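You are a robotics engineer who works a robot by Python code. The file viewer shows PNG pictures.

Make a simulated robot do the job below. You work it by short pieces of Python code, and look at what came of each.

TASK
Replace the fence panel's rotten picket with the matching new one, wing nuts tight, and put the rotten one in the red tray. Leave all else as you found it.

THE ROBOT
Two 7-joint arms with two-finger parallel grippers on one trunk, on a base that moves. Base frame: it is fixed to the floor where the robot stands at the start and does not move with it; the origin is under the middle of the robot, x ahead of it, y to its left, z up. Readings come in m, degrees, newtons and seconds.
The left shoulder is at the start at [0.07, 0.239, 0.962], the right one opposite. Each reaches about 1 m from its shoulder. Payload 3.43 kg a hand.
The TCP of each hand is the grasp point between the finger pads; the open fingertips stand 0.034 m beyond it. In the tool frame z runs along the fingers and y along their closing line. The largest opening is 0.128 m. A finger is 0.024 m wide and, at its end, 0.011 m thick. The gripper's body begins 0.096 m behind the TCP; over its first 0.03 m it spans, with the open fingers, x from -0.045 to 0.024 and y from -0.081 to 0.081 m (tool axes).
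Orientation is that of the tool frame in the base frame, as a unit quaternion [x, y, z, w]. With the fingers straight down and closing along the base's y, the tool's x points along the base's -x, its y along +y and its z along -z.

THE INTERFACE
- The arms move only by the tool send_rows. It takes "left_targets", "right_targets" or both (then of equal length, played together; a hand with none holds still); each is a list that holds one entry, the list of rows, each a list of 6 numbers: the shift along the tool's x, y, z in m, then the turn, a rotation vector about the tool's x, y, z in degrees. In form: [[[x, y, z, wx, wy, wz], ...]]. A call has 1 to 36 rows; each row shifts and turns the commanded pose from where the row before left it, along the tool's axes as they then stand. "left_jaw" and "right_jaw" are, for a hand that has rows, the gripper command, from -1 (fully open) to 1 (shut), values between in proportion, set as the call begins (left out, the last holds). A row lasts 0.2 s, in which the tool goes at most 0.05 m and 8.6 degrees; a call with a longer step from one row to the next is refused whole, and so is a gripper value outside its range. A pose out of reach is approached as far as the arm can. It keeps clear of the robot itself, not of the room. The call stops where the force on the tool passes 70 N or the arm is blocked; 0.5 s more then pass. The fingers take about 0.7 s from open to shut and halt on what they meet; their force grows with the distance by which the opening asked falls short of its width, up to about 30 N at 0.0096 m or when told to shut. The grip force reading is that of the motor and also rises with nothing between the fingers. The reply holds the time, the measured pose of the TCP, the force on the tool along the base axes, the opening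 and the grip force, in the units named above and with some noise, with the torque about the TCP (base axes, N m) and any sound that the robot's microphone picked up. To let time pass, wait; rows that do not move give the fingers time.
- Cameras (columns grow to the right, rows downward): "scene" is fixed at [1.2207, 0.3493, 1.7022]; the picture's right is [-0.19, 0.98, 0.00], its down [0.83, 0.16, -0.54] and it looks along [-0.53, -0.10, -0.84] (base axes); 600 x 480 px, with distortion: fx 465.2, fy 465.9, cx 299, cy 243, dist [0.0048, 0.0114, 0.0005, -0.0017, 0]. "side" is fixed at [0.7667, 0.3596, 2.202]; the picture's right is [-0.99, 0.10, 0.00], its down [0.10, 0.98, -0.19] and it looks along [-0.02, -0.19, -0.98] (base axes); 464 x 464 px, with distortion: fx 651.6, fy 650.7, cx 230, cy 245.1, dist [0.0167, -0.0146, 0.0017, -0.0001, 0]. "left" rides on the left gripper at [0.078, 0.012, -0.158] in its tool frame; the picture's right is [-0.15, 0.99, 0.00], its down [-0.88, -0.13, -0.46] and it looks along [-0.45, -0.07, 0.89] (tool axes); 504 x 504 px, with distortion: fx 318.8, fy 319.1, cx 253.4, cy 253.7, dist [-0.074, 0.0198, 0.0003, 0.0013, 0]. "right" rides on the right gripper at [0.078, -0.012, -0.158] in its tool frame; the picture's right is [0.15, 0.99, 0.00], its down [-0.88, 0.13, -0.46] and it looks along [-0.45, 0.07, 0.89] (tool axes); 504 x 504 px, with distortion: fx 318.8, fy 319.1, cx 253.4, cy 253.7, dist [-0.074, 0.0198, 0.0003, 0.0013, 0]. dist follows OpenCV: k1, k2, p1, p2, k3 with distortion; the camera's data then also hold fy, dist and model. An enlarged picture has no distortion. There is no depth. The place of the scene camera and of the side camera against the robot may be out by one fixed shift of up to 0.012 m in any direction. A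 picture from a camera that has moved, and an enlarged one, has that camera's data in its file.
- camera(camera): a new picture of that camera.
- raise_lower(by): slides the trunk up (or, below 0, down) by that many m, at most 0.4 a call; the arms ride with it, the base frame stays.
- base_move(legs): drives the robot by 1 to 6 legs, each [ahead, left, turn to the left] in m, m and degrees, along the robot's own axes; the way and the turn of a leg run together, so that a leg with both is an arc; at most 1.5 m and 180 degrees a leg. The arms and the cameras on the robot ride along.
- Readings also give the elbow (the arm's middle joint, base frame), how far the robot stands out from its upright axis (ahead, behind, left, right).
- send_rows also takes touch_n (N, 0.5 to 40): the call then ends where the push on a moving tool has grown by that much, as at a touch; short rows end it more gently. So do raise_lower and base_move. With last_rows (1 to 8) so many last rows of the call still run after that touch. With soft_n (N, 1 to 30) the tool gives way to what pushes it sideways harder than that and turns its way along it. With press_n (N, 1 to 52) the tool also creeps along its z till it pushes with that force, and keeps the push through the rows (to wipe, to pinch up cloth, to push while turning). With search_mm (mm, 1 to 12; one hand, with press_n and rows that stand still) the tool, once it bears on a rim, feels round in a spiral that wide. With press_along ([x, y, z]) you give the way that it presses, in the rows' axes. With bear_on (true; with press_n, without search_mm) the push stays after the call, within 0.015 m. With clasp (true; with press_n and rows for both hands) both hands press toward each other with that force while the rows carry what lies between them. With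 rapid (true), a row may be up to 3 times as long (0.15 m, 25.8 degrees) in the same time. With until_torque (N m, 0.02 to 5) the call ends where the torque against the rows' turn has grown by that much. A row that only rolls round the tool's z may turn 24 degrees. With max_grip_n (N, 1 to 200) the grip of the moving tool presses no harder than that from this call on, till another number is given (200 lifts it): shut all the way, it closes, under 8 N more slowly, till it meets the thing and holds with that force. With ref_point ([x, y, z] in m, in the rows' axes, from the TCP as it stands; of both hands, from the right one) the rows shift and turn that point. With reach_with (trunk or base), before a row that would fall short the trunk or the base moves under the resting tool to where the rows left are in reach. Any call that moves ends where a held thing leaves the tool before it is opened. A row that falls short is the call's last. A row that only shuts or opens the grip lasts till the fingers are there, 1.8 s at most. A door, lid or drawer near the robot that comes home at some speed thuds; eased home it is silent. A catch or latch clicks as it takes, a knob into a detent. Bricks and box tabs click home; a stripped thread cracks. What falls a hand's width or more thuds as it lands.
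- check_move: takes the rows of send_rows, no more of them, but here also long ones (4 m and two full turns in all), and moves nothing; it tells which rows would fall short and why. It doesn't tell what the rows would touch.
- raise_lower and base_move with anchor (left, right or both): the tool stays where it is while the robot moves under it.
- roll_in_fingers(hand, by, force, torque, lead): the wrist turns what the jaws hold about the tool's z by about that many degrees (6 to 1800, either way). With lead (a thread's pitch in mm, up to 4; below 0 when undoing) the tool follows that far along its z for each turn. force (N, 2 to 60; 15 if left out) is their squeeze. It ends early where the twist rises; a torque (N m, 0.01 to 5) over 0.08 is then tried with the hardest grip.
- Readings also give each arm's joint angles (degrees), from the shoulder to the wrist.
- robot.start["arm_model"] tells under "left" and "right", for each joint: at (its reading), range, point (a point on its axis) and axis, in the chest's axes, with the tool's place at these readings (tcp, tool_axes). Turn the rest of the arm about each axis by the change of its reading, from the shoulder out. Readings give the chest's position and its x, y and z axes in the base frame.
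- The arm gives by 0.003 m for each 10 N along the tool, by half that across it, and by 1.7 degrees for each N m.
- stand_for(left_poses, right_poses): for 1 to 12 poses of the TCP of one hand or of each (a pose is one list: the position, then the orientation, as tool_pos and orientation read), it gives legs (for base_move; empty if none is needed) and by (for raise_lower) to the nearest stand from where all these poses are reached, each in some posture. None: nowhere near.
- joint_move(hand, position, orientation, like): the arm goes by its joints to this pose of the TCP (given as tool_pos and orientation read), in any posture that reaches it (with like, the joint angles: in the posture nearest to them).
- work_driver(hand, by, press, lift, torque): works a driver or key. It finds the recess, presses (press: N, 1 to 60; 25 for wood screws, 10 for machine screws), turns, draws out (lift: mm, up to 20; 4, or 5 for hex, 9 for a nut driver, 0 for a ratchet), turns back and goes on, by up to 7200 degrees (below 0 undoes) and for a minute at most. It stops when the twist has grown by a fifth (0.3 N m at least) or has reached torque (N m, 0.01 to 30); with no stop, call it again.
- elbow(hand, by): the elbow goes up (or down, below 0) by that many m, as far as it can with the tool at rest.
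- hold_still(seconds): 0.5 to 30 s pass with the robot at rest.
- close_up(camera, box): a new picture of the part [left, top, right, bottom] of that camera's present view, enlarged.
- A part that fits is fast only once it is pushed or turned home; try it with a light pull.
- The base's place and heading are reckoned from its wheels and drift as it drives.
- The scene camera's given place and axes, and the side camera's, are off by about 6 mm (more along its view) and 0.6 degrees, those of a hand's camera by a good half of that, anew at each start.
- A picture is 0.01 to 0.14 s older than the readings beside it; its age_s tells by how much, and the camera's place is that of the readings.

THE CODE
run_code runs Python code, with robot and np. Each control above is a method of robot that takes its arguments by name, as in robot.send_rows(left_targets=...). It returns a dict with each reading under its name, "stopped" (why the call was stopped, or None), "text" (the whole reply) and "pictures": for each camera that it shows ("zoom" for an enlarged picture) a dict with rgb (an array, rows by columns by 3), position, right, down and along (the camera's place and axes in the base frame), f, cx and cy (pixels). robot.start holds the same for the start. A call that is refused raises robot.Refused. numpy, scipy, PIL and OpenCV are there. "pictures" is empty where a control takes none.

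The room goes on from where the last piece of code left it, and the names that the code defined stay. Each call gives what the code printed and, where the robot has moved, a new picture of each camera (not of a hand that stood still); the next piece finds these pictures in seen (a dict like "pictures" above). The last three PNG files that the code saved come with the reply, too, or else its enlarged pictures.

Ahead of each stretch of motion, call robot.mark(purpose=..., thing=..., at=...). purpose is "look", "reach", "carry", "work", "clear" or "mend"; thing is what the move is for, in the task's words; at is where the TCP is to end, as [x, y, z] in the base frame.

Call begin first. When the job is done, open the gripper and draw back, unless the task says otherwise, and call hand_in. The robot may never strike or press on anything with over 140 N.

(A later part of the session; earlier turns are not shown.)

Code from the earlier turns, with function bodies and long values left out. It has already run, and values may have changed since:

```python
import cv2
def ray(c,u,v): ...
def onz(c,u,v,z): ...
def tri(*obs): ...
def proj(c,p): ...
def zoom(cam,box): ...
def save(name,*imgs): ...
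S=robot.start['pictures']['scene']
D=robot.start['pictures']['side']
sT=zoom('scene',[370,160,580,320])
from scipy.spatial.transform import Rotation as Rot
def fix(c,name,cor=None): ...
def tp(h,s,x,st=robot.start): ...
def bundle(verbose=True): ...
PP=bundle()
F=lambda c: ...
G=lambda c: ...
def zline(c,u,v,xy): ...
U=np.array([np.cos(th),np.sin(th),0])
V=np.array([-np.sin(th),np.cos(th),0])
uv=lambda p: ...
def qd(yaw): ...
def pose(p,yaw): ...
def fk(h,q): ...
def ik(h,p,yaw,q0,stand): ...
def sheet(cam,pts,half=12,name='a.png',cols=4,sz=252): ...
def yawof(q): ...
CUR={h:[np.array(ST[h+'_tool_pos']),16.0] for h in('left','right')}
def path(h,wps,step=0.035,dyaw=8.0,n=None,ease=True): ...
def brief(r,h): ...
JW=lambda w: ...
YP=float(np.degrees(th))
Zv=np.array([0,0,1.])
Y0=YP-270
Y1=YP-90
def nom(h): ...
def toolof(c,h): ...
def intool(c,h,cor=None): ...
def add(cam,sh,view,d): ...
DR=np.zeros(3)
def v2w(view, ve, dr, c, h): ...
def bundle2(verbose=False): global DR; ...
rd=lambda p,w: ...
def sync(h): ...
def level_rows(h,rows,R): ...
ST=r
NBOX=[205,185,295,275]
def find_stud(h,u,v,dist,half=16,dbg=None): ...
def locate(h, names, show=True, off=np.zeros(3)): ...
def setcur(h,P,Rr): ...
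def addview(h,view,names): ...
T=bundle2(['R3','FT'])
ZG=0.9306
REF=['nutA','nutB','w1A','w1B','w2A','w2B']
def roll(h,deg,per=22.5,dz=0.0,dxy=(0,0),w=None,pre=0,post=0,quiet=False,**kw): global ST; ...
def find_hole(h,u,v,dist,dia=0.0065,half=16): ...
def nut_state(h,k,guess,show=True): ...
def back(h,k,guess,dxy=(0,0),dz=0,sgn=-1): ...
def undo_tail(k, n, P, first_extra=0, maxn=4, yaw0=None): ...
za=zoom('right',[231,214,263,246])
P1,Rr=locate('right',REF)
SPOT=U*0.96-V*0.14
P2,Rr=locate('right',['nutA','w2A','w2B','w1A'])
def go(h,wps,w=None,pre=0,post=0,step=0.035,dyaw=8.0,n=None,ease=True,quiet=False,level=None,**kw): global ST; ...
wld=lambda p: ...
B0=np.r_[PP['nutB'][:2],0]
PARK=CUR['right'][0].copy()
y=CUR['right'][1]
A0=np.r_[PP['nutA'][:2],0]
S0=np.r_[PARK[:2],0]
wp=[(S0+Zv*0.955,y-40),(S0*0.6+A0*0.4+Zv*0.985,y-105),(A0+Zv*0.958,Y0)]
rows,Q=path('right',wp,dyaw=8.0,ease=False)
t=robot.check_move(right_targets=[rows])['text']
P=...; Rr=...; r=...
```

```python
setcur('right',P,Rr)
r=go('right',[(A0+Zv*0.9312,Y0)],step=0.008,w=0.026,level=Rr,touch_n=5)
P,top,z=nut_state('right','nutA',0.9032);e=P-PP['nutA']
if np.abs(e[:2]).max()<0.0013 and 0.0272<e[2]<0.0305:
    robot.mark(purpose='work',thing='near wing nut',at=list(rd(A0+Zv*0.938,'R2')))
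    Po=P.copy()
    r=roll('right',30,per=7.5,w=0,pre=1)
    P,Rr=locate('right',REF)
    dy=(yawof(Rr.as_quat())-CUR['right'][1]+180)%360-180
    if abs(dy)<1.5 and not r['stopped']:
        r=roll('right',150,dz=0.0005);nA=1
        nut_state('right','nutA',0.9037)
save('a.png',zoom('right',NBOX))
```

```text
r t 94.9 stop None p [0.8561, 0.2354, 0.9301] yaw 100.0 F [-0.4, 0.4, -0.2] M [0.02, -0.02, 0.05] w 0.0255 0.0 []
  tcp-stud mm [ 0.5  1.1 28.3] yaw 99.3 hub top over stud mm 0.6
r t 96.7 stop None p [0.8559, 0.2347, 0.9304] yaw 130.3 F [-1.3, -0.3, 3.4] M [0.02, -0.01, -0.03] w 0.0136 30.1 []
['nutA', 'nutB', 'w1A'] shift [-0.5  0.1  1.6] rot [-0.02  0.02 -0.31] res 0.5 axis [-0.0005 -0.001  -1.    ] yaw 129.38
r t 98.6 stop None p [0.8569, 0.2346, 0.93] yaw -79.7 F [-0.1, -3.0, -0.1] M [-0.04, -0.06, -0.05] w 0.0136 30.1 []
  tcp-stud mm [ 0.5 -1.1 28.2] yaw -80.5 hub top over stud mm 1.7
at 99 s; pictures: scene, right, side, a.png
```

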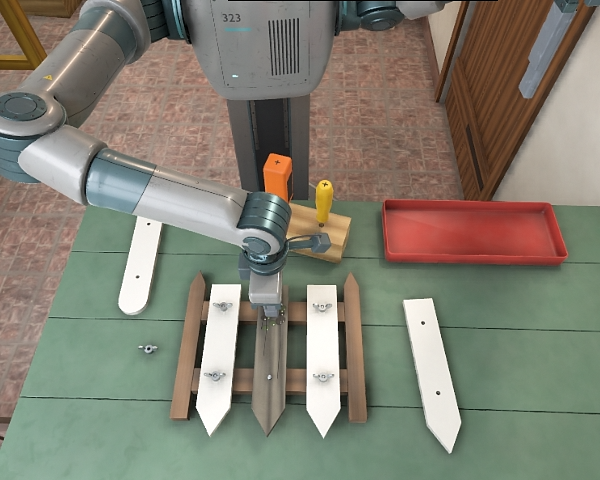

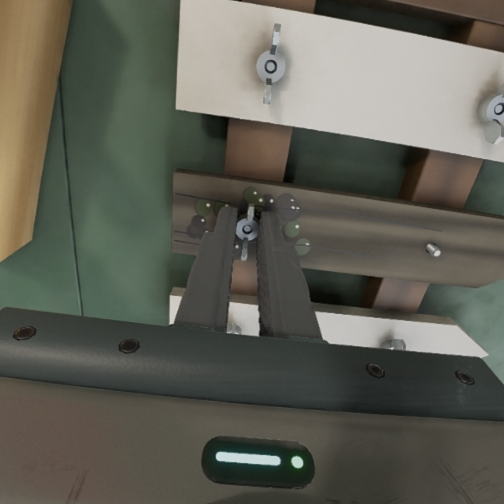

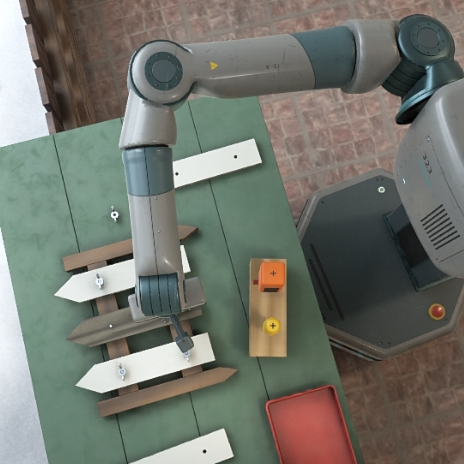

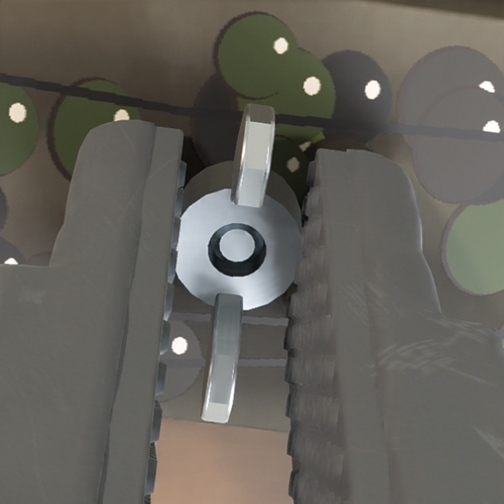

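```python
Pc=Po+[0,0,0.0005]
for i in range(9):
    d=PP['nutA']+[0,0,0.028+nA*.0005]-Pc;d[:2]*=0.5;d[2]*=0.7
    r=roll('right',Y0-CUR['right'][1],per=23.9,w=0.046,pre=1,dxy=d[:2],dz=d[2],quiet=True);assert not r['stopped'],r['text']
    j7=r['right_joint angles'][6]
    P0,top,z0=nut_state('right','nutA',0.9032+nA*.0005)
    if np.abs((P0-PP['nutA'])[:2]).max()>0.0025:print('off');break
    r=roll('right',180,w=0,pre=1,dz=0.0005);assert not r['stopped'];nA+=1;Pc=P0+[0,0,0.0005]
    print(j7,r['right_elbow'])
print(nA);save('a.png',z0,zoom('right',NBOX))
```

```text
tcp-stud mm [-1.3 -0.3 28.8] yaw 99.6 hub top over stud mm 1.2
r t 103.9 stop None p [0.8568, 0.2345, 0.9314] yaw -79.6 F [0.5, 0.8, 0.6] M [0.06, -0.03, -0.07] w 0.0137 30.0 []
166.9 [0.8196, -0.1009, 1.2384]
  tcp-stud mm [ 1.4  0.5 29.5] yaw 99.4 hub top over stud mm 1.5
r t 109.6 stop None p [0.8578, 0.2359, 0.9313] yaw -79.9 F [-1.0, 0.0, -0.8] M [0.04, -0.02, 0.04] w 0.014 29.6 []
166.8 [0.8216, -0.0987, 1.2402]
  tcp-stud mm [-1.5  0.6 30.7] yaw 99.3 hub top over stud mm 2.2
r t 115.5 stop None p [0.8558, 0.2334, 0.9319] yaw -79.9 F [0.8, -1.9, -0.3] M [-0.01, -0.03, -0.03] w 0.014 29.8 []
166.9 [0.8233, -0.1, 1.2356]
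  tcp-stud mm [ 1.2  0.7 29.9] yaw 99.2 hub top over stud mm 2.8
r t 120.8 stop None p [0.858, 0.2332, 0.9313] yaw -79.6 F [0.6, 0.2, -3.9] M [0.06, -0.08, -0.04] w 0.014 30.0 []
166.9 [0.8221, -0.101, 1.2379]
  tcp-stud mm [-0.9 -0.1 31.2] yaw 99.1 hub top over stud mm 2.8
r t 126.1 stop None p [0.8559, 0.2336, 0.9332] yaw -79.4 F [1.6, 0.3, 2.0] M [0.03, 0.0, -0.05] w 0.0138 29.4 []
167.6 [0.8206, -0.1007, 1.2357]
  tcp-stud mm [ 1.3  0.8 31.1] yaw 99.0 hub top over stud mm None
r t 131.4 stop None p [0.8565, 0.2325, 0.9329] yaw -79.9 F [0.6, 1.0, 0.6] M [0.06, -0.03, -0.03] w 0.0142 29.9 []
166.9 [0.8179, -0.0992, 1.2392]
  tcp-stud mm [-0.7  0.2 31.6] yaw 99.0 hub top over stud mm None
r t 136.7 stop None p [0.8559, 0.2326, 0.9337] yaw -79.4 F [3.0, 1.6, 0.3] M [0.03, -0.03, 0.02] w 0.0141 29.8 []
167.2 [0.8228, -0.1041, 1.2298]
  tcp-stud mm [-0.9 -0.2 33. ] yaw 99.0 hub top over stud mm 4.4
r t 142.0 stop None p [0.8563, 0.2334, 0.9357] yaw -79.4 F [-0.4, -0.1, 3.2] M [0.05, 0.0, -0.04] w 0.0139 29.6 []
167.4 [0.8237, -0.1006, 1.2383]
  tcp-stud mm [ 0.5  0.6 32.3] yaw 98.8 hub top over stud mm 4.9
r t 147.4 stop None p [0.857, 0.2327, 0.9365] yaw -79.9 F [-0.7, -0.3, 0.0] M [-0.01, -0.02, -0.01] w 0.0137 30.5 []
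167.7 [0.8222, -0.0999, 1.2304]
10
at 147 s; pictures: scene, right, side, a.png
```

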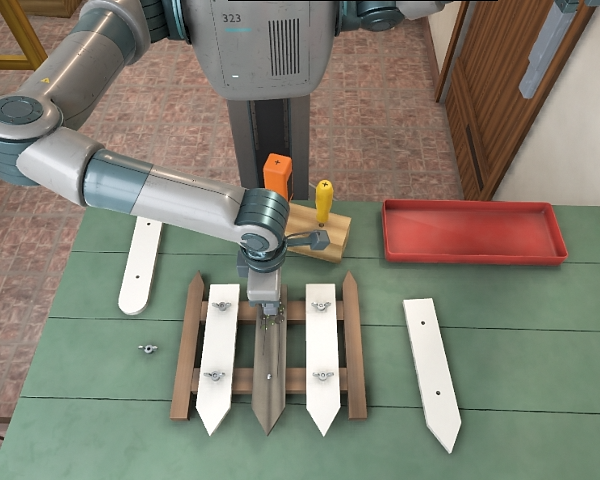

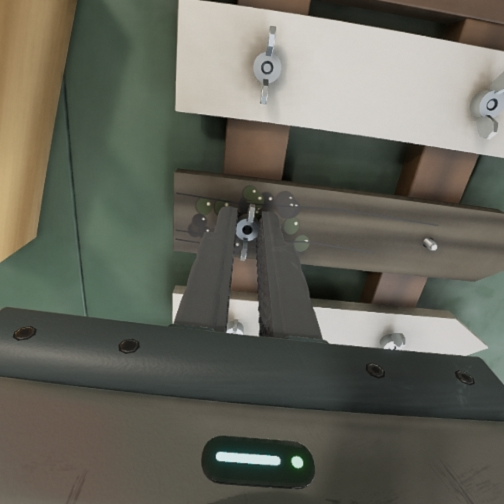

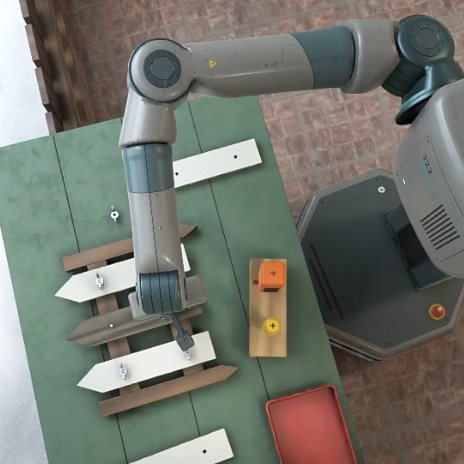

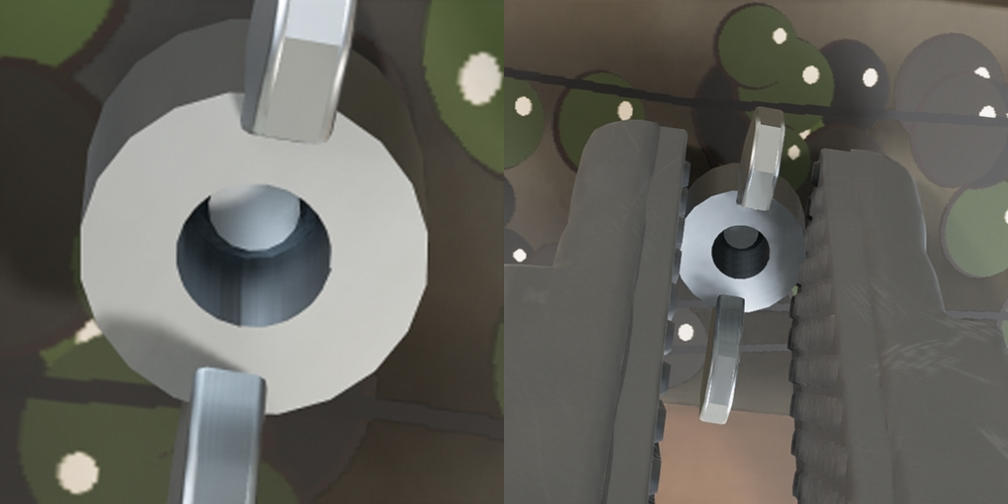

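```python
d=PP['nutA']+[0,0,0.028+nA*.0005]-Pc;d[:2]*=0.3;d[2]*=0.7
r=roll('right',Y0-CUR['right'][1],per=23.9,w=0.046,pre=1,dxy=d[:2],dz=d[2],quiet=True);assert not r['stopped'],r['text']
P0,top,z0=nut_state('right','nutA',0.9032+nA*.0005)
r=roll('right',180,w=0,pre=1,dz=0.0005);assert not r['stopped'];nA+=1;Pc=P0+[0,0,0.0005]
Pc[:2]=0.5*Pc[:2]+0.5*PP['nutA'][:2]
nA,Pc=undo_tail('nutA',nA,Pc,first_extra=11,maxn=2)
save('b.png',zoom('right',[231,214,263,246]))
```

```text
tcp-stud mm [ 0.7  1.  33. ] yaw 99.0 hub top over stud mm 5.3
r t 152.9 stop None p [0.8565, 0.2325, 0.9355] yaw -79.5 F [-0.3, 0.4, 0.3] M [0.0, 0.01, 0.02] w 0.0136 30.3 []
r t 155.5 stop None p [0.857, 0.2328, 0.936] yaw 100.4 F [1.0, -0.2, -0.8] M [0.0, -0.01, 0.02] w 0.0457 0.1 []
  tcp-stud mm [ 0.1  0.2 34.3] yaw 99.0 hub top over stud mm 5.2
r t 158.4 stop None p [0.8571, 0.2334, 0.9389] yaw -68.7 F [0.3, -0.2, -0.2] M [-0.01, -0.03, 0.0] w 0.0142 29.7 []
  tcp-stud mm [ 0.7 -0.7 36.7] yaw -70.2 hub top over stud mm 10.1
  stroke 12 rise 2.4 Fz -0.2
at 158 s; pictures: scene, right, side, a.png, b.png
```

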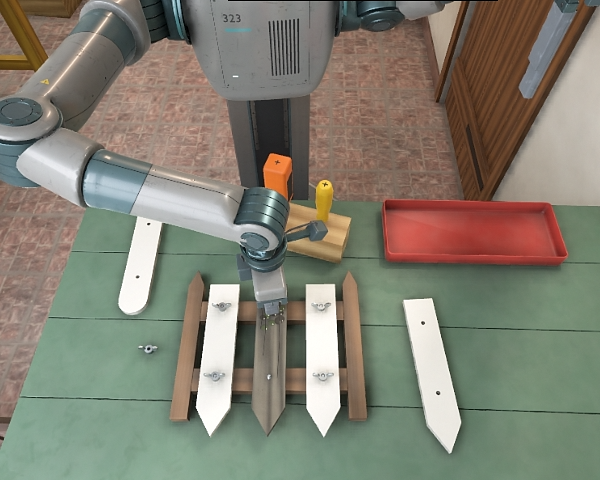

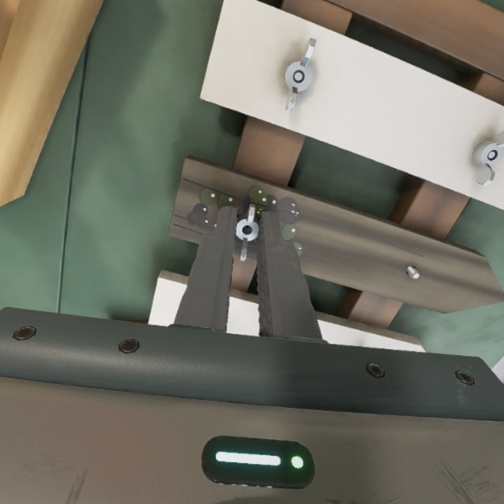

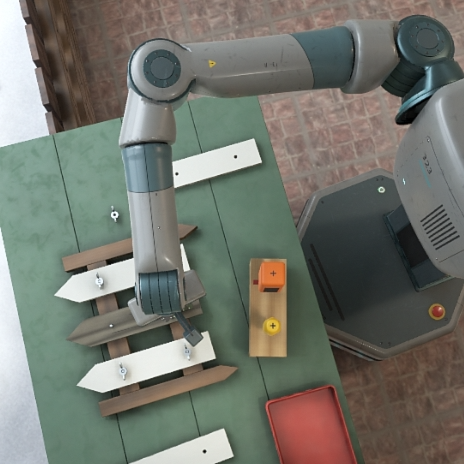

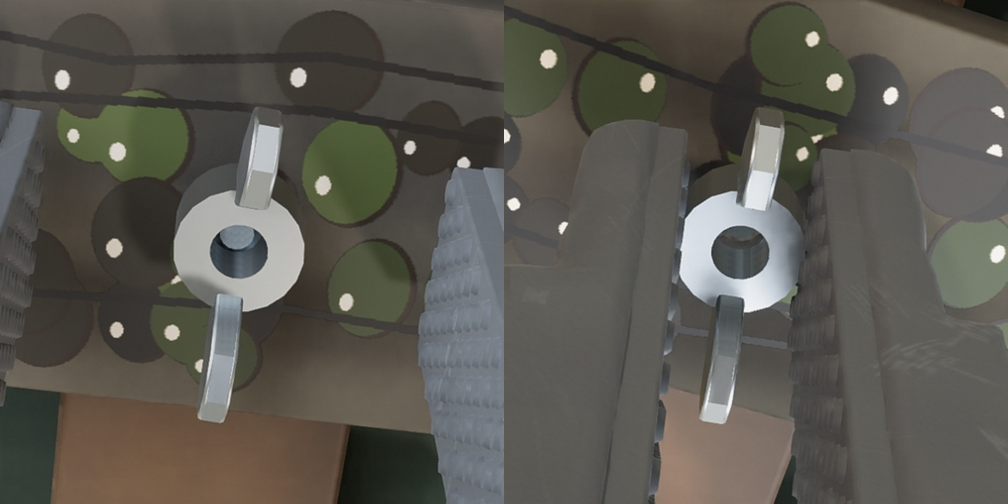

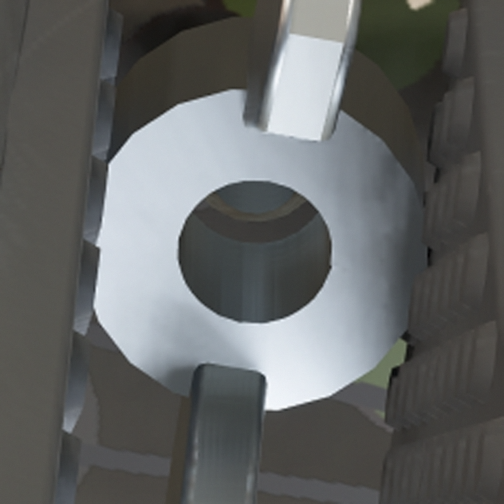

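```python
Lc=fix(robot.camera(camera='left')['pictures']['left'],'left')
print('table end',uv(wld(onz(Lc,432,58,0.861))),uv(wld(onz(Lc,388,312,0.861))))
TR=np.array([onz(F(sT),*p,0.893) for p in [(38,123),(516,132),(569,288),(49,279)]]);print(TR.mean(0),np.array([wld(onz(Lc,*p,0.893)) for p in [(135,78),(357,70),(349,157),(148,164)]]).mean(0))
def go2(lw,rw,lj=None,rj=None,lkw={},rkw={},ldelay=0,rdelay=0,llev=None,rlev=None,check=True):
    global ST
    lr,LQ=path('left',lw,**lkw);rr,RQ=path('right',rw,**rkw)
    if llev is not None:lr=level_rows('left',lr,llev)
    if rlev is not None:rr=level_rows('right',rr,rlev)
    Z=[[0.]*6];lr=Z*ldelay+lr;rr=Z*rdelay+rr;n=max(len(lr),len(rr));lr+=Z*(n-len(lr));rr+=Z*(n-len(rr))
    t=robot.check_move(left_targets=[lr],right_targets=[rr])['text'];print(n,t)
    assert t.startswith('every') or 'every row' in t and 'short' not in t
    a={}
    if lj is not None:a['left_jaw']=JW(lj)
    if rj is not None:a['right_jaw']=JW(rj)
    r=ST=robot.send_rows(left_targets=[lr],right_targets=[rr],**a)
    CUR['left']=[LQ[-1,:3].copy(),float(LQ[-1,3])];CUR['right']=[RQ[-1,:3].copy(),float(RQ[-1,3])]
    brief(r,'left');brief(r,'right');return r
P,Rr=locate('right',REF);setcur('right',P,Rr)
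pl,Rl=toolof(robot.camera(camera='left')['pictures']['left'],'left');setcur('left',wld(pl),Rot.from_matrix(T['R2'][0])*Rl)
WAIT=U*0.89-V*0.19+Zv*1.0
M0=A0+U*0.072
robot.mark(purpose='reach',thing='rotten picket',at=list(rd(M0+Zv*0.9205,'R2')))
r=go2([(M0+V*0.07-U*0.02+Zv*1.09,YP+1),(M0+Zv*0.962,YP+.6)],[(A0+Zv*0.975-V*0.008,-72),(WAIT,Y1)],lj=0.076,rlev=Rr,llev=Rl)
print(r['left_joint angles'],r['left_elbow'],r['right_elbow'])
P,Rl=locate('left',REF);print((P-M0)*1000)
```

```text
table end [0.6118 0.81   0.8603] [1.1406 0.8107 0.8603]
[0.604  0.6014 0.893 ] [0.606  0.6021 0.8926]
['nutB', 'w2A', 'w2B'] shift [-0.4  2.   0.4] rot [ 0.01  0.01 -1.1 ] res 0.4 axis [ 0.0008 -0.0024 -1.    ] yaw -70.19
18 every row is in reach
l t 163.4 stop None p [0.9296, 0.2455, 0.963] yaw 10.6 F [-0.2, -0.5, 0.4] M [0.02, -0.03, 0.0] w 0.0759 0.0 []
r t 163.4 stop None p [0.912, -0.0371, 1.0002] yaw -78.6 F [0.0, -0.4, -0.4] M [-0.03, -0.02, 0.01] w 0.0142 30.4 []
[105.9, 4.5, -113.9, 71.0, 112.8, -74.6, 54.6] [0.6636, 0.4532, 1.2744] [0.7582, -0.3418, 1.2529]
['nutA', 'nutB', 'w1A', 'w2A'] shift [0.6 2.6 0.8] rot [-0.06  0.01 -0.89] res 1.1 axis [ 0.0025 -0.0009 -1.    ] yaw 9.12
[  1.3124  -0.0438 962.5935]
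at 163 s; pictures: scene, right, left, side, 602_zoom.png, 603_zoom.png, 604_zoom.png
```

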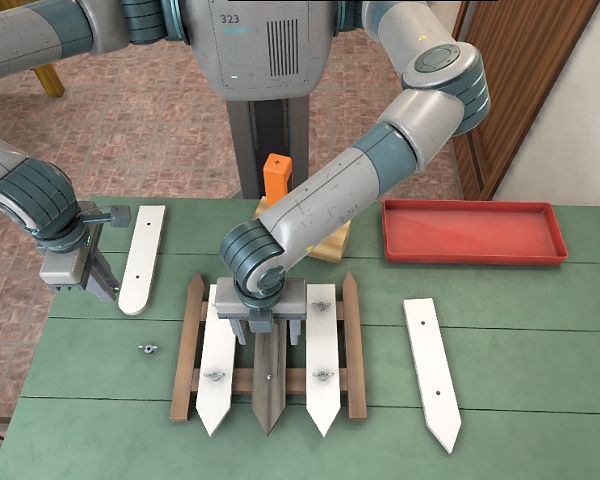

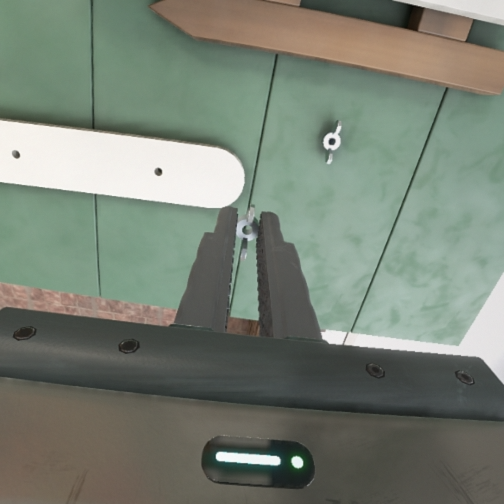

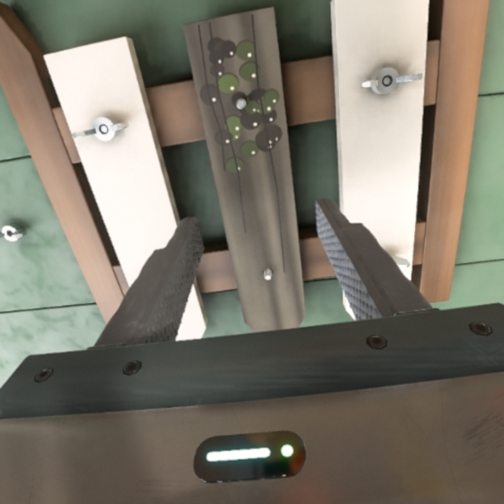

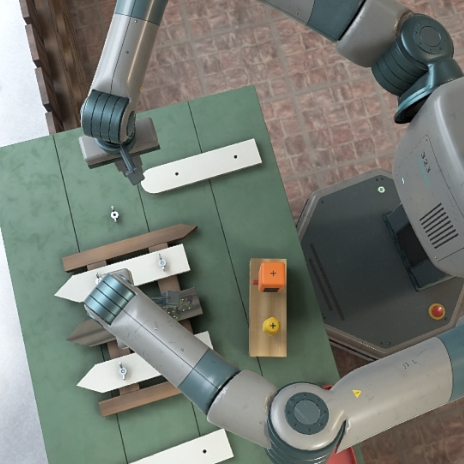

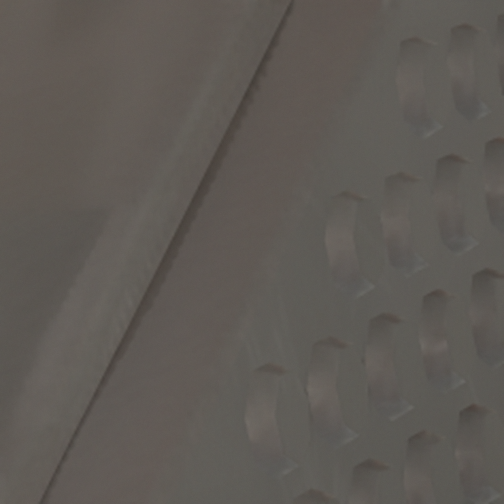

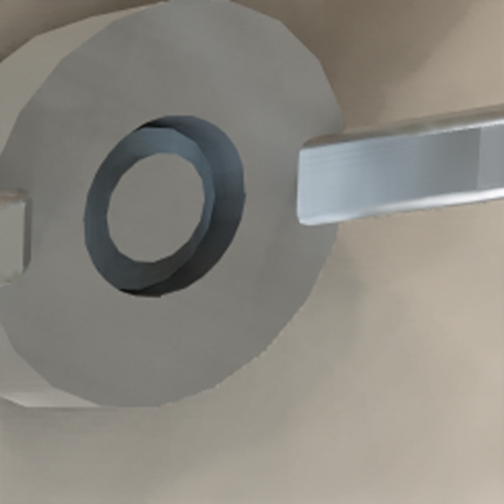

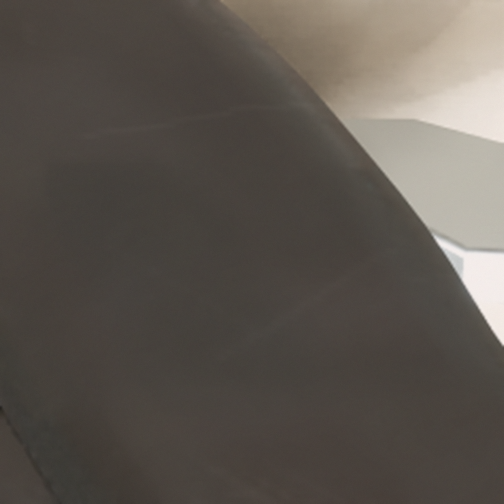

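```python
setcur('left',P,Rl)
r=go('left',[(M0+Zv*0.9205,YP)],step=0.012,level=Rl)
P,Rl=locate('left',REF);print((P-M0)*1000);PG=P.copy();RG=Rl
if abs((P-M0)@V)<0.002 and abs(P[2]-0.9205)<0.002 and abs(r['left_force'][2])<2.5:
    r=go('left',[],w=0,pre=1)
    PG,RG=locate('left',REF);print((PG-M0)*1000);g0=robot.camera(camera='left')['pictures']['left']
    TC=np.array([0.605,0.602,0]);YT=-81.0;TP=TC+V*0.0155
    robot.mark(purpose='carry',thing='rotten picket',at=list(rd(TP+Zv*0.901,'R2')))
    r=go('left',[(M0+Zv*0.945,YP)],step=0.005,touch_n=6,ease=False)
    P,Rl=locate('left',['w1A','w2A']);print((P-M0)*1000)
    save('a.png',g0,zoom('scene',[180,270,380,440]))
```

```text
l t 164.7 stop None p [0.9268, 0.2461, 0.921] yaw 11.0 F [0.4, 0.2, -0.4] M [-0.03, 0.02, 0.02] w 0.0759 0.0 []
['nutB', 'w1A', 'w2A'] shift [0.9 1.2 2.5] rot [-0.06  0.03 -1.  ] res 1.0 axis [-0.0002  0.0003 -1.    ] yaw 9.61
[ -0.2338  -0.7754 921.6966]
l t 165.6 stop None p [0.9273, 0.2466, 0.9209] yaw 11.0 F [0.1, -0.9, 0.7] M [0.02, -0.05, -0.01] w 0.0552 29.9 []
['nutA', 'nutB', 'w1A', 'w2A'] shift [ 0.6  3.  -0.4] rot [-0.09  0.02 -0.94] res 0.8 axis [-0.0003  0.0024 -1.    ] yaw 9.62
[  0.0767  -0.3921 921.2748]
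l t 167.1 stop None p [0.9263, 0.246, 0.9454] yaw 11.0 F [0.3, 0.3, -0.4] M [-0.01, 0.02, 0.02] w 0.0552 29.8 []
['w1A', 'w2A'] shift [0.3 1.5 1.3] rot [ 0.01  0.   -1.07] res 0.3 axis [-0.003   0.0047 -1.    ] yaw 9.61
[  0.1837  -1.0773 946.4489]
at 167 s; pictures: scene, left, side, a.png
```

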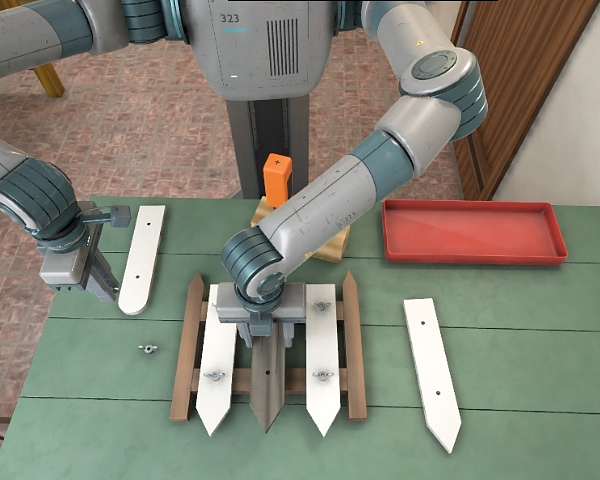

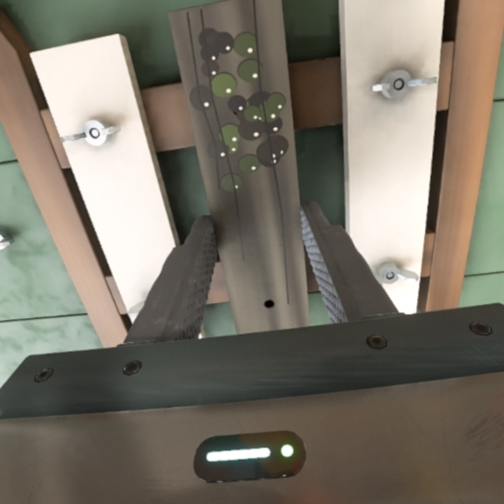

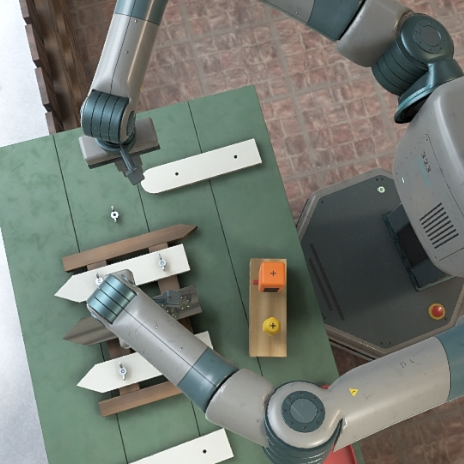

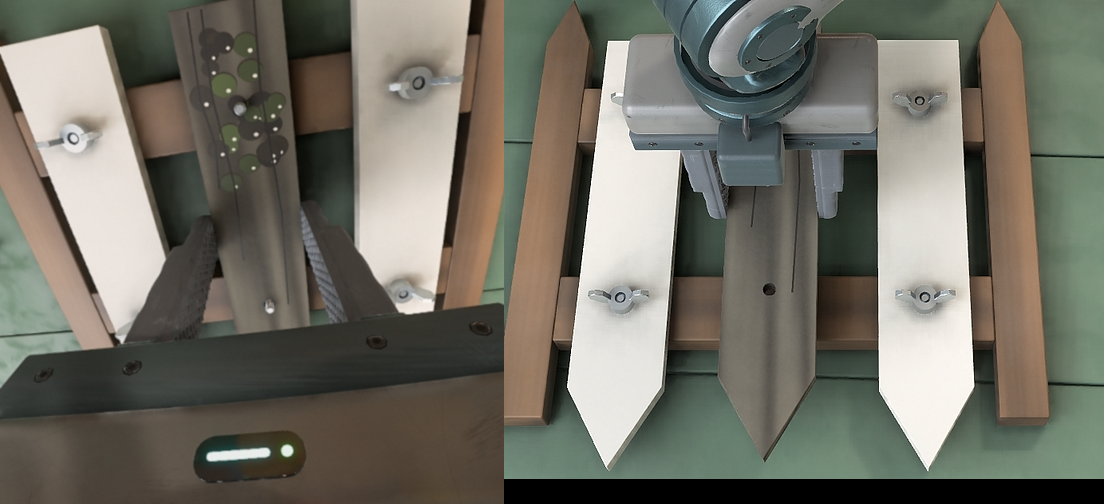

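```python
refB=find_hole('left',269,303,0.23,dia=0.0075);refA=find_hole('left',238,106,0.17,dia=0.0075);print(refB[1:],refA[1:])
def fromread(h):
    p,R=toolof(robot.camera(camera=h)['pictures'][h],h);p=(p+np.array(ST[h+'_tool_pos']))/2;RW=Rot.from_matrix(T['R2'][0])*R;setcur(h,wld(p),RW);return RW
Rl=fromread('left')
wp=[(M0+V*0.03+Zv*0.99,YP-5),(U*0.88+V*0.36+Zv*1.01,-52),(TP+Zv*0.955,YT),(TP+Zv*0.911,YT)]
rows,Q=path('left',wp);t=robot.check_move(left_targets=[rows])['text'];print(len(rows),t)
if t.startswith('every'):
    r=go('left',wp,level=Rl);print(r['left_joint angles'],uv(np.array(r['left_elbow'])))
    if not r['stopped'] and abs(r['left_force'][2])<2.5:
        r=go('left',[(TP+Zv*0.895,YT)],step=0.003,ease=False,touch_n=3)
    save('a.png',zoom('scene',[370,150,580,320]),refA[0])
```

```text
(np.float64(252.21319580078125), np.float64(266.26104736328125), np.float64(156.96170043945312)) (None, None, None)
21 every row is in reach
l t 172.6 stop None p [0.5954, 0.6189, 0.9083] yaw -80.5 F [-0.2, 0.4, -1.3] M [0.04, 0.02, -0.02] w 0.0552 29.9 []
[108.4, 74.1, -116.4, 122.4, 89.6, -79.7, -49.4] [0.4119 0.7029 1.2011]
l t 174.1 stop stopped in row 5 (left hand): the force on the tool changed by as much as was asked; the commanded pose now lies on the row's line, as far along as the tool got p [0.5956, 0.6187, 0.9021] yaw -80.5 F [0.6, -0.1, -0.5] M [0.08, 0.0, -0.02] w 0.0552 29.7 []
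at 174 s; pictures: scene, left, side, a.png
```

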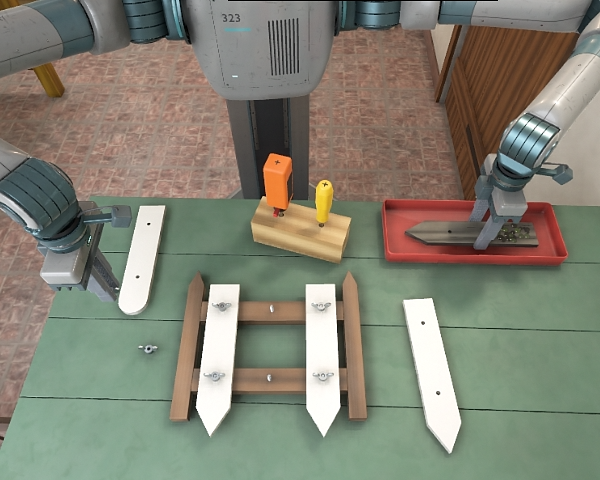

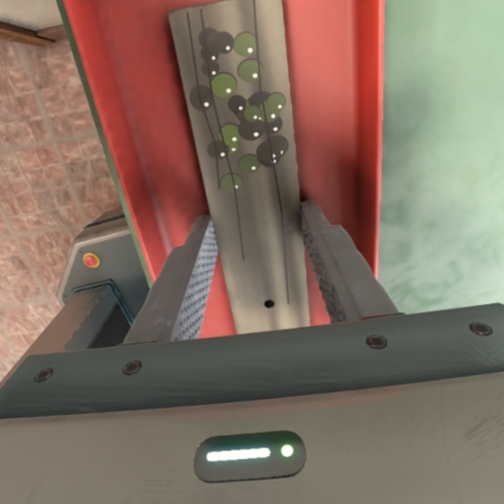

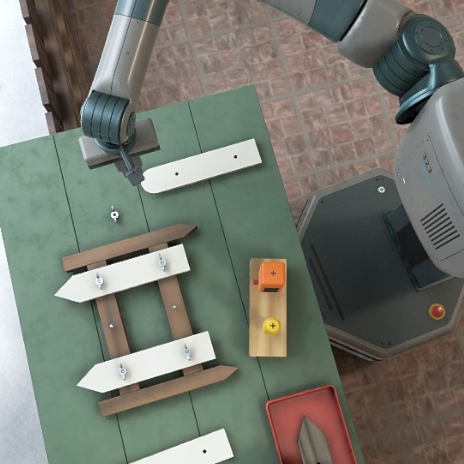

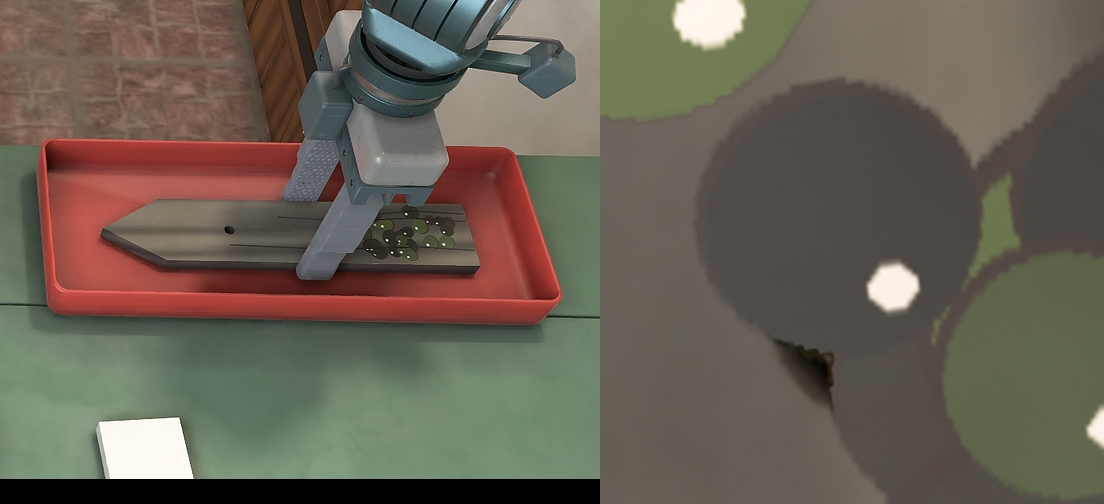

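```python
def find_fixed(cam,p,half=9,dia=0.004,dark=False):
    c0=fix(robot.start['pictures'][cam],cam);u,v=proj(c0,p);z=fix(zoom(cam,[u-half,v-half,u+half,v+half]),cam)
    g=cv2.GaussianBlur(cv2.cvtColor(z['rgb'],cv2.COLOR_RGB2GRAY),(0,0),1.2)
    if dark:g=255-g
    r0=dia/2*z['f']/((p-z['position'])@z['along']);found=[]
    for t in range(30,240,5):
        cs,_=cv2.findContours((g>t).astype(np.uint8),cv2.RETR_LIST,cv2.CHAIN_APPROX_NONE)
        for k in cs:
            A=cv2.contourArea(k)
            if len(k)<20 or not 0.55<A/(np.pi*r0**2)<1.35:continue
            (x,y),(a,b),an=cv2.fitEllipse(k)
            if not(0<x<g.shape[1]-1 and 0<y<g.shape[0]-1):continue
            if abs(A/(np.pi*a*b/4)-1)<0.015 and min(a,b)/max(a,b)>0.7 and g[int(y),int(x)]>t:found.append((x,y))
    return (z,*np.median(found,axis=0)) if found else (z,None,None)
NOW={}
for k in REF:
    o=[find_fixed(c,PP[k]) for c in('scene','side')]
    ps=[onz(*f,PP[k][2]) if f[1] is not None else None for f in o];print(k,[None if p is None else ((p-PP[k])*1000).round(1) for p in ps]);NOW[k]=ps
NU=(PP['Nh2']-PP['Nh1'])*[1,1,0];print(np.linalg.norm(NU),np.linalg.norm(PP['nutB']-PP['nutA']));NU/=np.linalg.norm(NU);YN=float(np.degrees(np.arctan2(NU[1],NU[0])))
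N0=PP['Nh1']*[1,1,0]+NU*0.072
c0=CUR['left'][0]*[1,1,0]
wp=[(c0+Zv*0.965,YT+4),(c0*0.3+N0*0.7+Zv*0.985,YN-22),(N0+Zv*0.935,YN)]
rows,Q=path('left',wp);t=robot.check_move(left_targets=[rows])['text'];print(len(rows),t)
if t.startswith('every'):
    robot.mark(purpose='clear',thing='rotten picket',at=list(rd(c0+Zv*0.965,'R2')))
    r=go('left',[],w=0.076,pre=1)
    robot.mark(purpose='reach',thing='new picket',at=list(rd(N0+Zv*0.8985,'R2')))
    Rl=fromread('left');r=go('left',wp,level=Rl)
    c=robot.camera(camera='left')['pictures']['left'];ct=fix(c,'left');p,R=toolof(c,'left');hs=[]
    for k in('Nh1','Nh2'):
        q=rd(PP[k],'R2');f=find_hole('left',*proj(ct,q),(q-ct['position'])@ct['along'],dia=0.0072);hs.append(f)
        if f[1] is not None:print(k,q,onz(fix(f[0],'left'),f[1],f[2],q[2]),f[3]*((q-ct['position'])@ct['along'])/f[0]['f'])
    save('a.png',hs[0][0],hs[1][0])
```

```text
nutA [None, array([ 0.1, -1.7,  0. ])]
nutB [None, array([-0.2,  0.4,  0. ])]
w1A [array([ 1.4, -1.6,  0. ]), array([ 1.5, -1.4,  0. ])]
w1B [array([1.1, 0.5, 0. ]), array([1.2, 0.9, 0. ])]
w2A [array([-1.7, -2.1,  0. ]), array([-1.7, -1.7, -0. ])]
w2B [array([-1.6, -0.2,  0. ]), array([-1.7,  0.4,  0. ])]
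0.12987659662007997 0.12970220358654055
19 every row is in reach
l t 174.6 stop None p [0.5956, 0.6183, 0.9019] yaw -80.5 F [0.2, 0.1, 0.4] M [0.02, 0.0, -0.02] w 0.0762 0.0 []
l t 179.7 stop None p [0.8928, 0.5356, 0.9375] yaw 14.3 F [-0.2, 0.2, 0.0] M [0.05, -0.01, 0.01] w 0.0762 0.0 []
Nh1 [0.8226 0.5164 0.8724] [0.8222 0.5152 0.8724] 0.007993627383193695
Nh2 [0.9484 0.5485 0.8724] [0.9471 0.547  0.8724] 0.007572540225337567
at 180 s; pictures: scene, left, side, a.png
```

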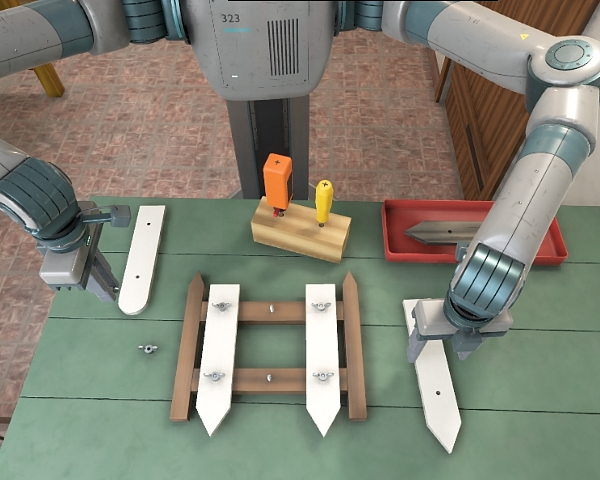

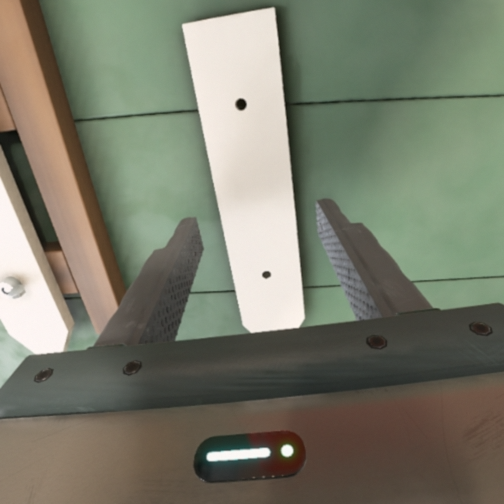

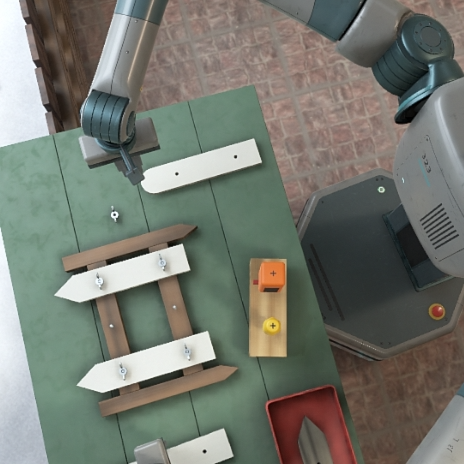

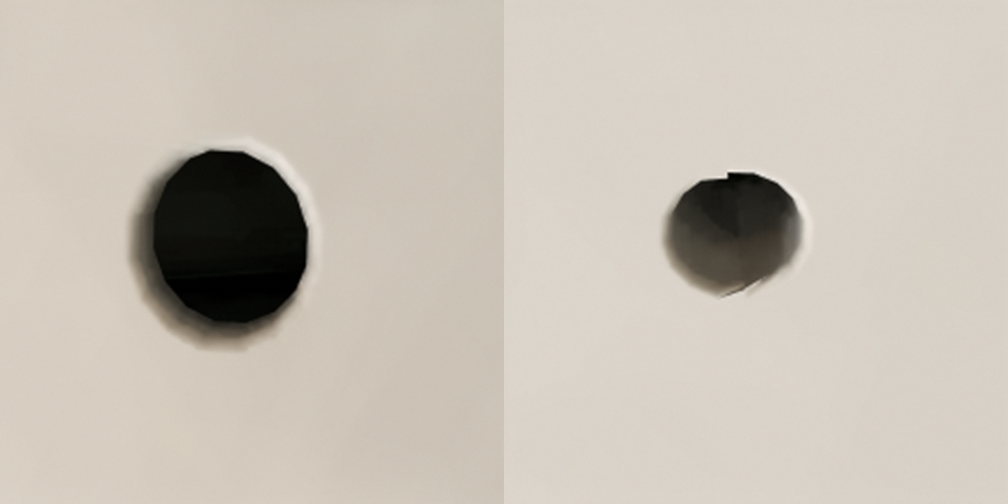

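```python
a,b=[onz(fix(f[0],'left'),f[1],f[2],0.8724) for f in hs];d=(b-a)/np.linalg.norm(b-a);g=a+d*0.072;g[2]=0.8985
CUR['left']=[p.copy(),float(yawof(R.as_quat()))];print(p,g)
r=go('left',[(g,float(np.degrees(np.arctan2(d[1],d[0]))))],step=0.012,level=R)
def holes():
    out=[]
    for uv_,dist in(((238,107),0.17),((269,303),0.225)):
        f=find_hole('left',*uv_,dist,dia=0.0076,half=16);out.append(f)
    return out
def holes_tool(hs):
    o1,d1=ray(intool(hs[0][0],'left'),*hs[0][1:3]);o2,d2=ray(intool(hs[1][0],'left'),*hs[1][1:3])
    s=0.1298/np.linalg.norm(d1/d1[2]-d2/d2[2]);return o1+s*d1/d1[2],o2+s*d2/d2[2]
hs=holes();print([f[1:] for f in hs])
try:print(holes_tool(hs))
except Exception as ex:print(ex)
if abs(r['left_force'][2])<3:
    r=go('left',[],w=0,pre=1)
    hs=holes();print([f[1:] for f in hs])
save('a.png',hs[0][0],hs[1][0],refB[0])
```

```text
[0.8925 0.5336 0.9365] [0.892  0.5329 0.8985]
l t 180.9 stop None p [0.8928, 0.5333, 0.8986] yaw 14.2 F [0.1, 0.4, -0.3] M [-0.02, -0.01, -0.01] w 0.0762 0.0 []
[(np.float64(274.1275939941406), np.float64(263.40655517578125), np.float64(220.77243041992188)), (np.float64(249.40784454345703), np.float64(242.23388671875), np.float64(156.24952697753906))]
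(array([ 0.0722, -0.0001,  0.0282]), array([-0.0576, -0.0001,  0.0282]))
l t 181.8 stop None p [0.8932, 0.5331, 0.8987] yaw 14.3 F [-0.2, 0.8, -0.3] M [0.01, -0.1, 0.05] w 0.0553 30.1 []
[(np.float64(275.3788604736328), np.float64(266.8616638183594), np.float64(221.3554458618164)), (np.float64(250.68101501464844), np.float64(246.88932037353516), np.float64(158.30120086669922))]
at 182 s; pictures: scene, left, side, a.png
```

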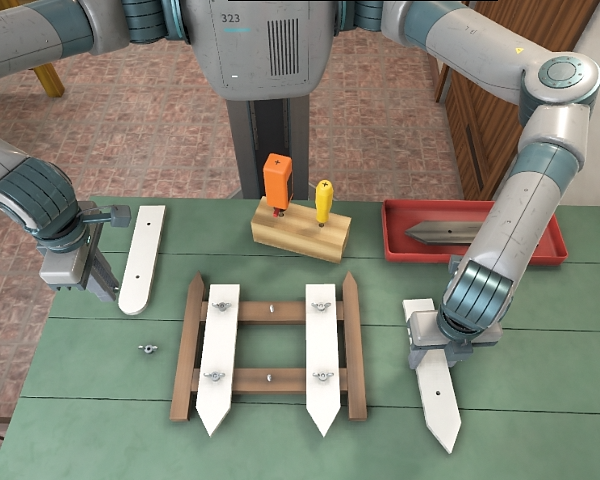

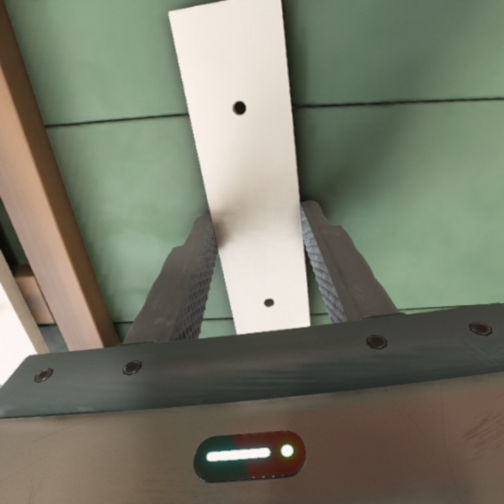

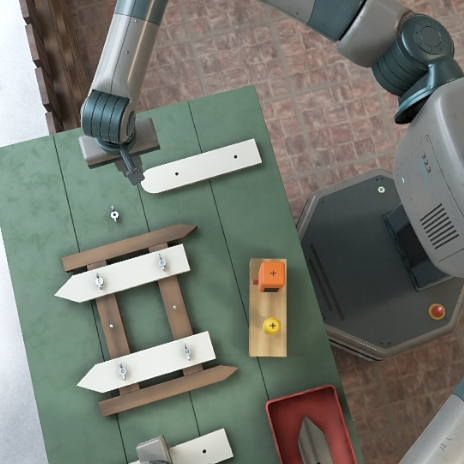

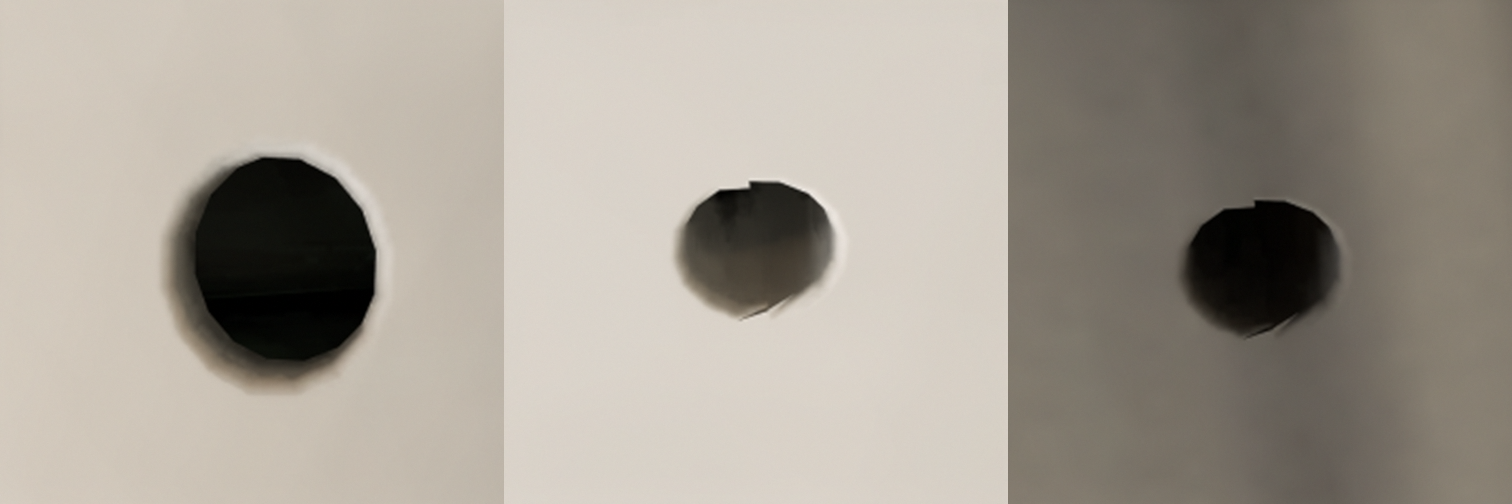

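```python
c0=CUR['left'][0]*[1,1,0];m0=np.array([0.9268,0.2464,0]);y=CUR['left'][1]
robot.mark(purpose='carry',thing='new picket',at=[0.9268,0.2464,0.921])
r=go('left',[(c0*0.97+m0*0.03+Zv*0.955,y),(c0*0.5+m0*0.5+Zv*0.99,12.5),(m0*0.97+c0*0.03+Zv*0.972,11.0),(m0+Zv*0.946,11.0)],step=0.026)
def pick_state():
    P,Rl=locate('left',['w1A','w2A','w2B','nutA']);hs=holes()
    for k,t in zip(('nutA','nutB'),HT):print(k,'hole - stud mm',((P+Rl.apply(t)-PP[k])*1000).round(1))
    return P,Rl,hs
HT=holes_tool(hs);print(HT)
P,Rl,hs2=pick_state();print([f[1:] for f in hs2])
save('a.png',hs2[0][0],hs2[1][0]);save('b.png',zoom('scene',[180,270,380,440]))
```

```text
l t 185.2 stop None p [0.9282, 0.2479, 0.9461] yaw 11.3 F [-0.6, -0.2, -1.0] M [-0.01, 0.04, 0.0] w 0.0553 30.1 []
(array([ 0.0721, -0.0001,  0.0279]), array([-0.0577, -0.0001,  0.0279]))
['w1A'] shift [-0.9  1.  -0.6] rot [ 0.    0.   -0.01] res 0.0 axis [-0.003  -0.0013 -1.    ] yaw 10.68
nutA hole - stud mm [-0.3 -1.6 13.5]
nutB hole - stud mm [-0.6  0.6 13.1]
[(np.float64(272.3011779785156), np.float64(272.4560546875), np.float64(234.78269958496094)), (np.float64(251.2344207763672), np.float64(247.0664520263672), np.float64(156.47633361816406))]
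at 185 s; pictures: scene, left, side, a.png, b.png
```

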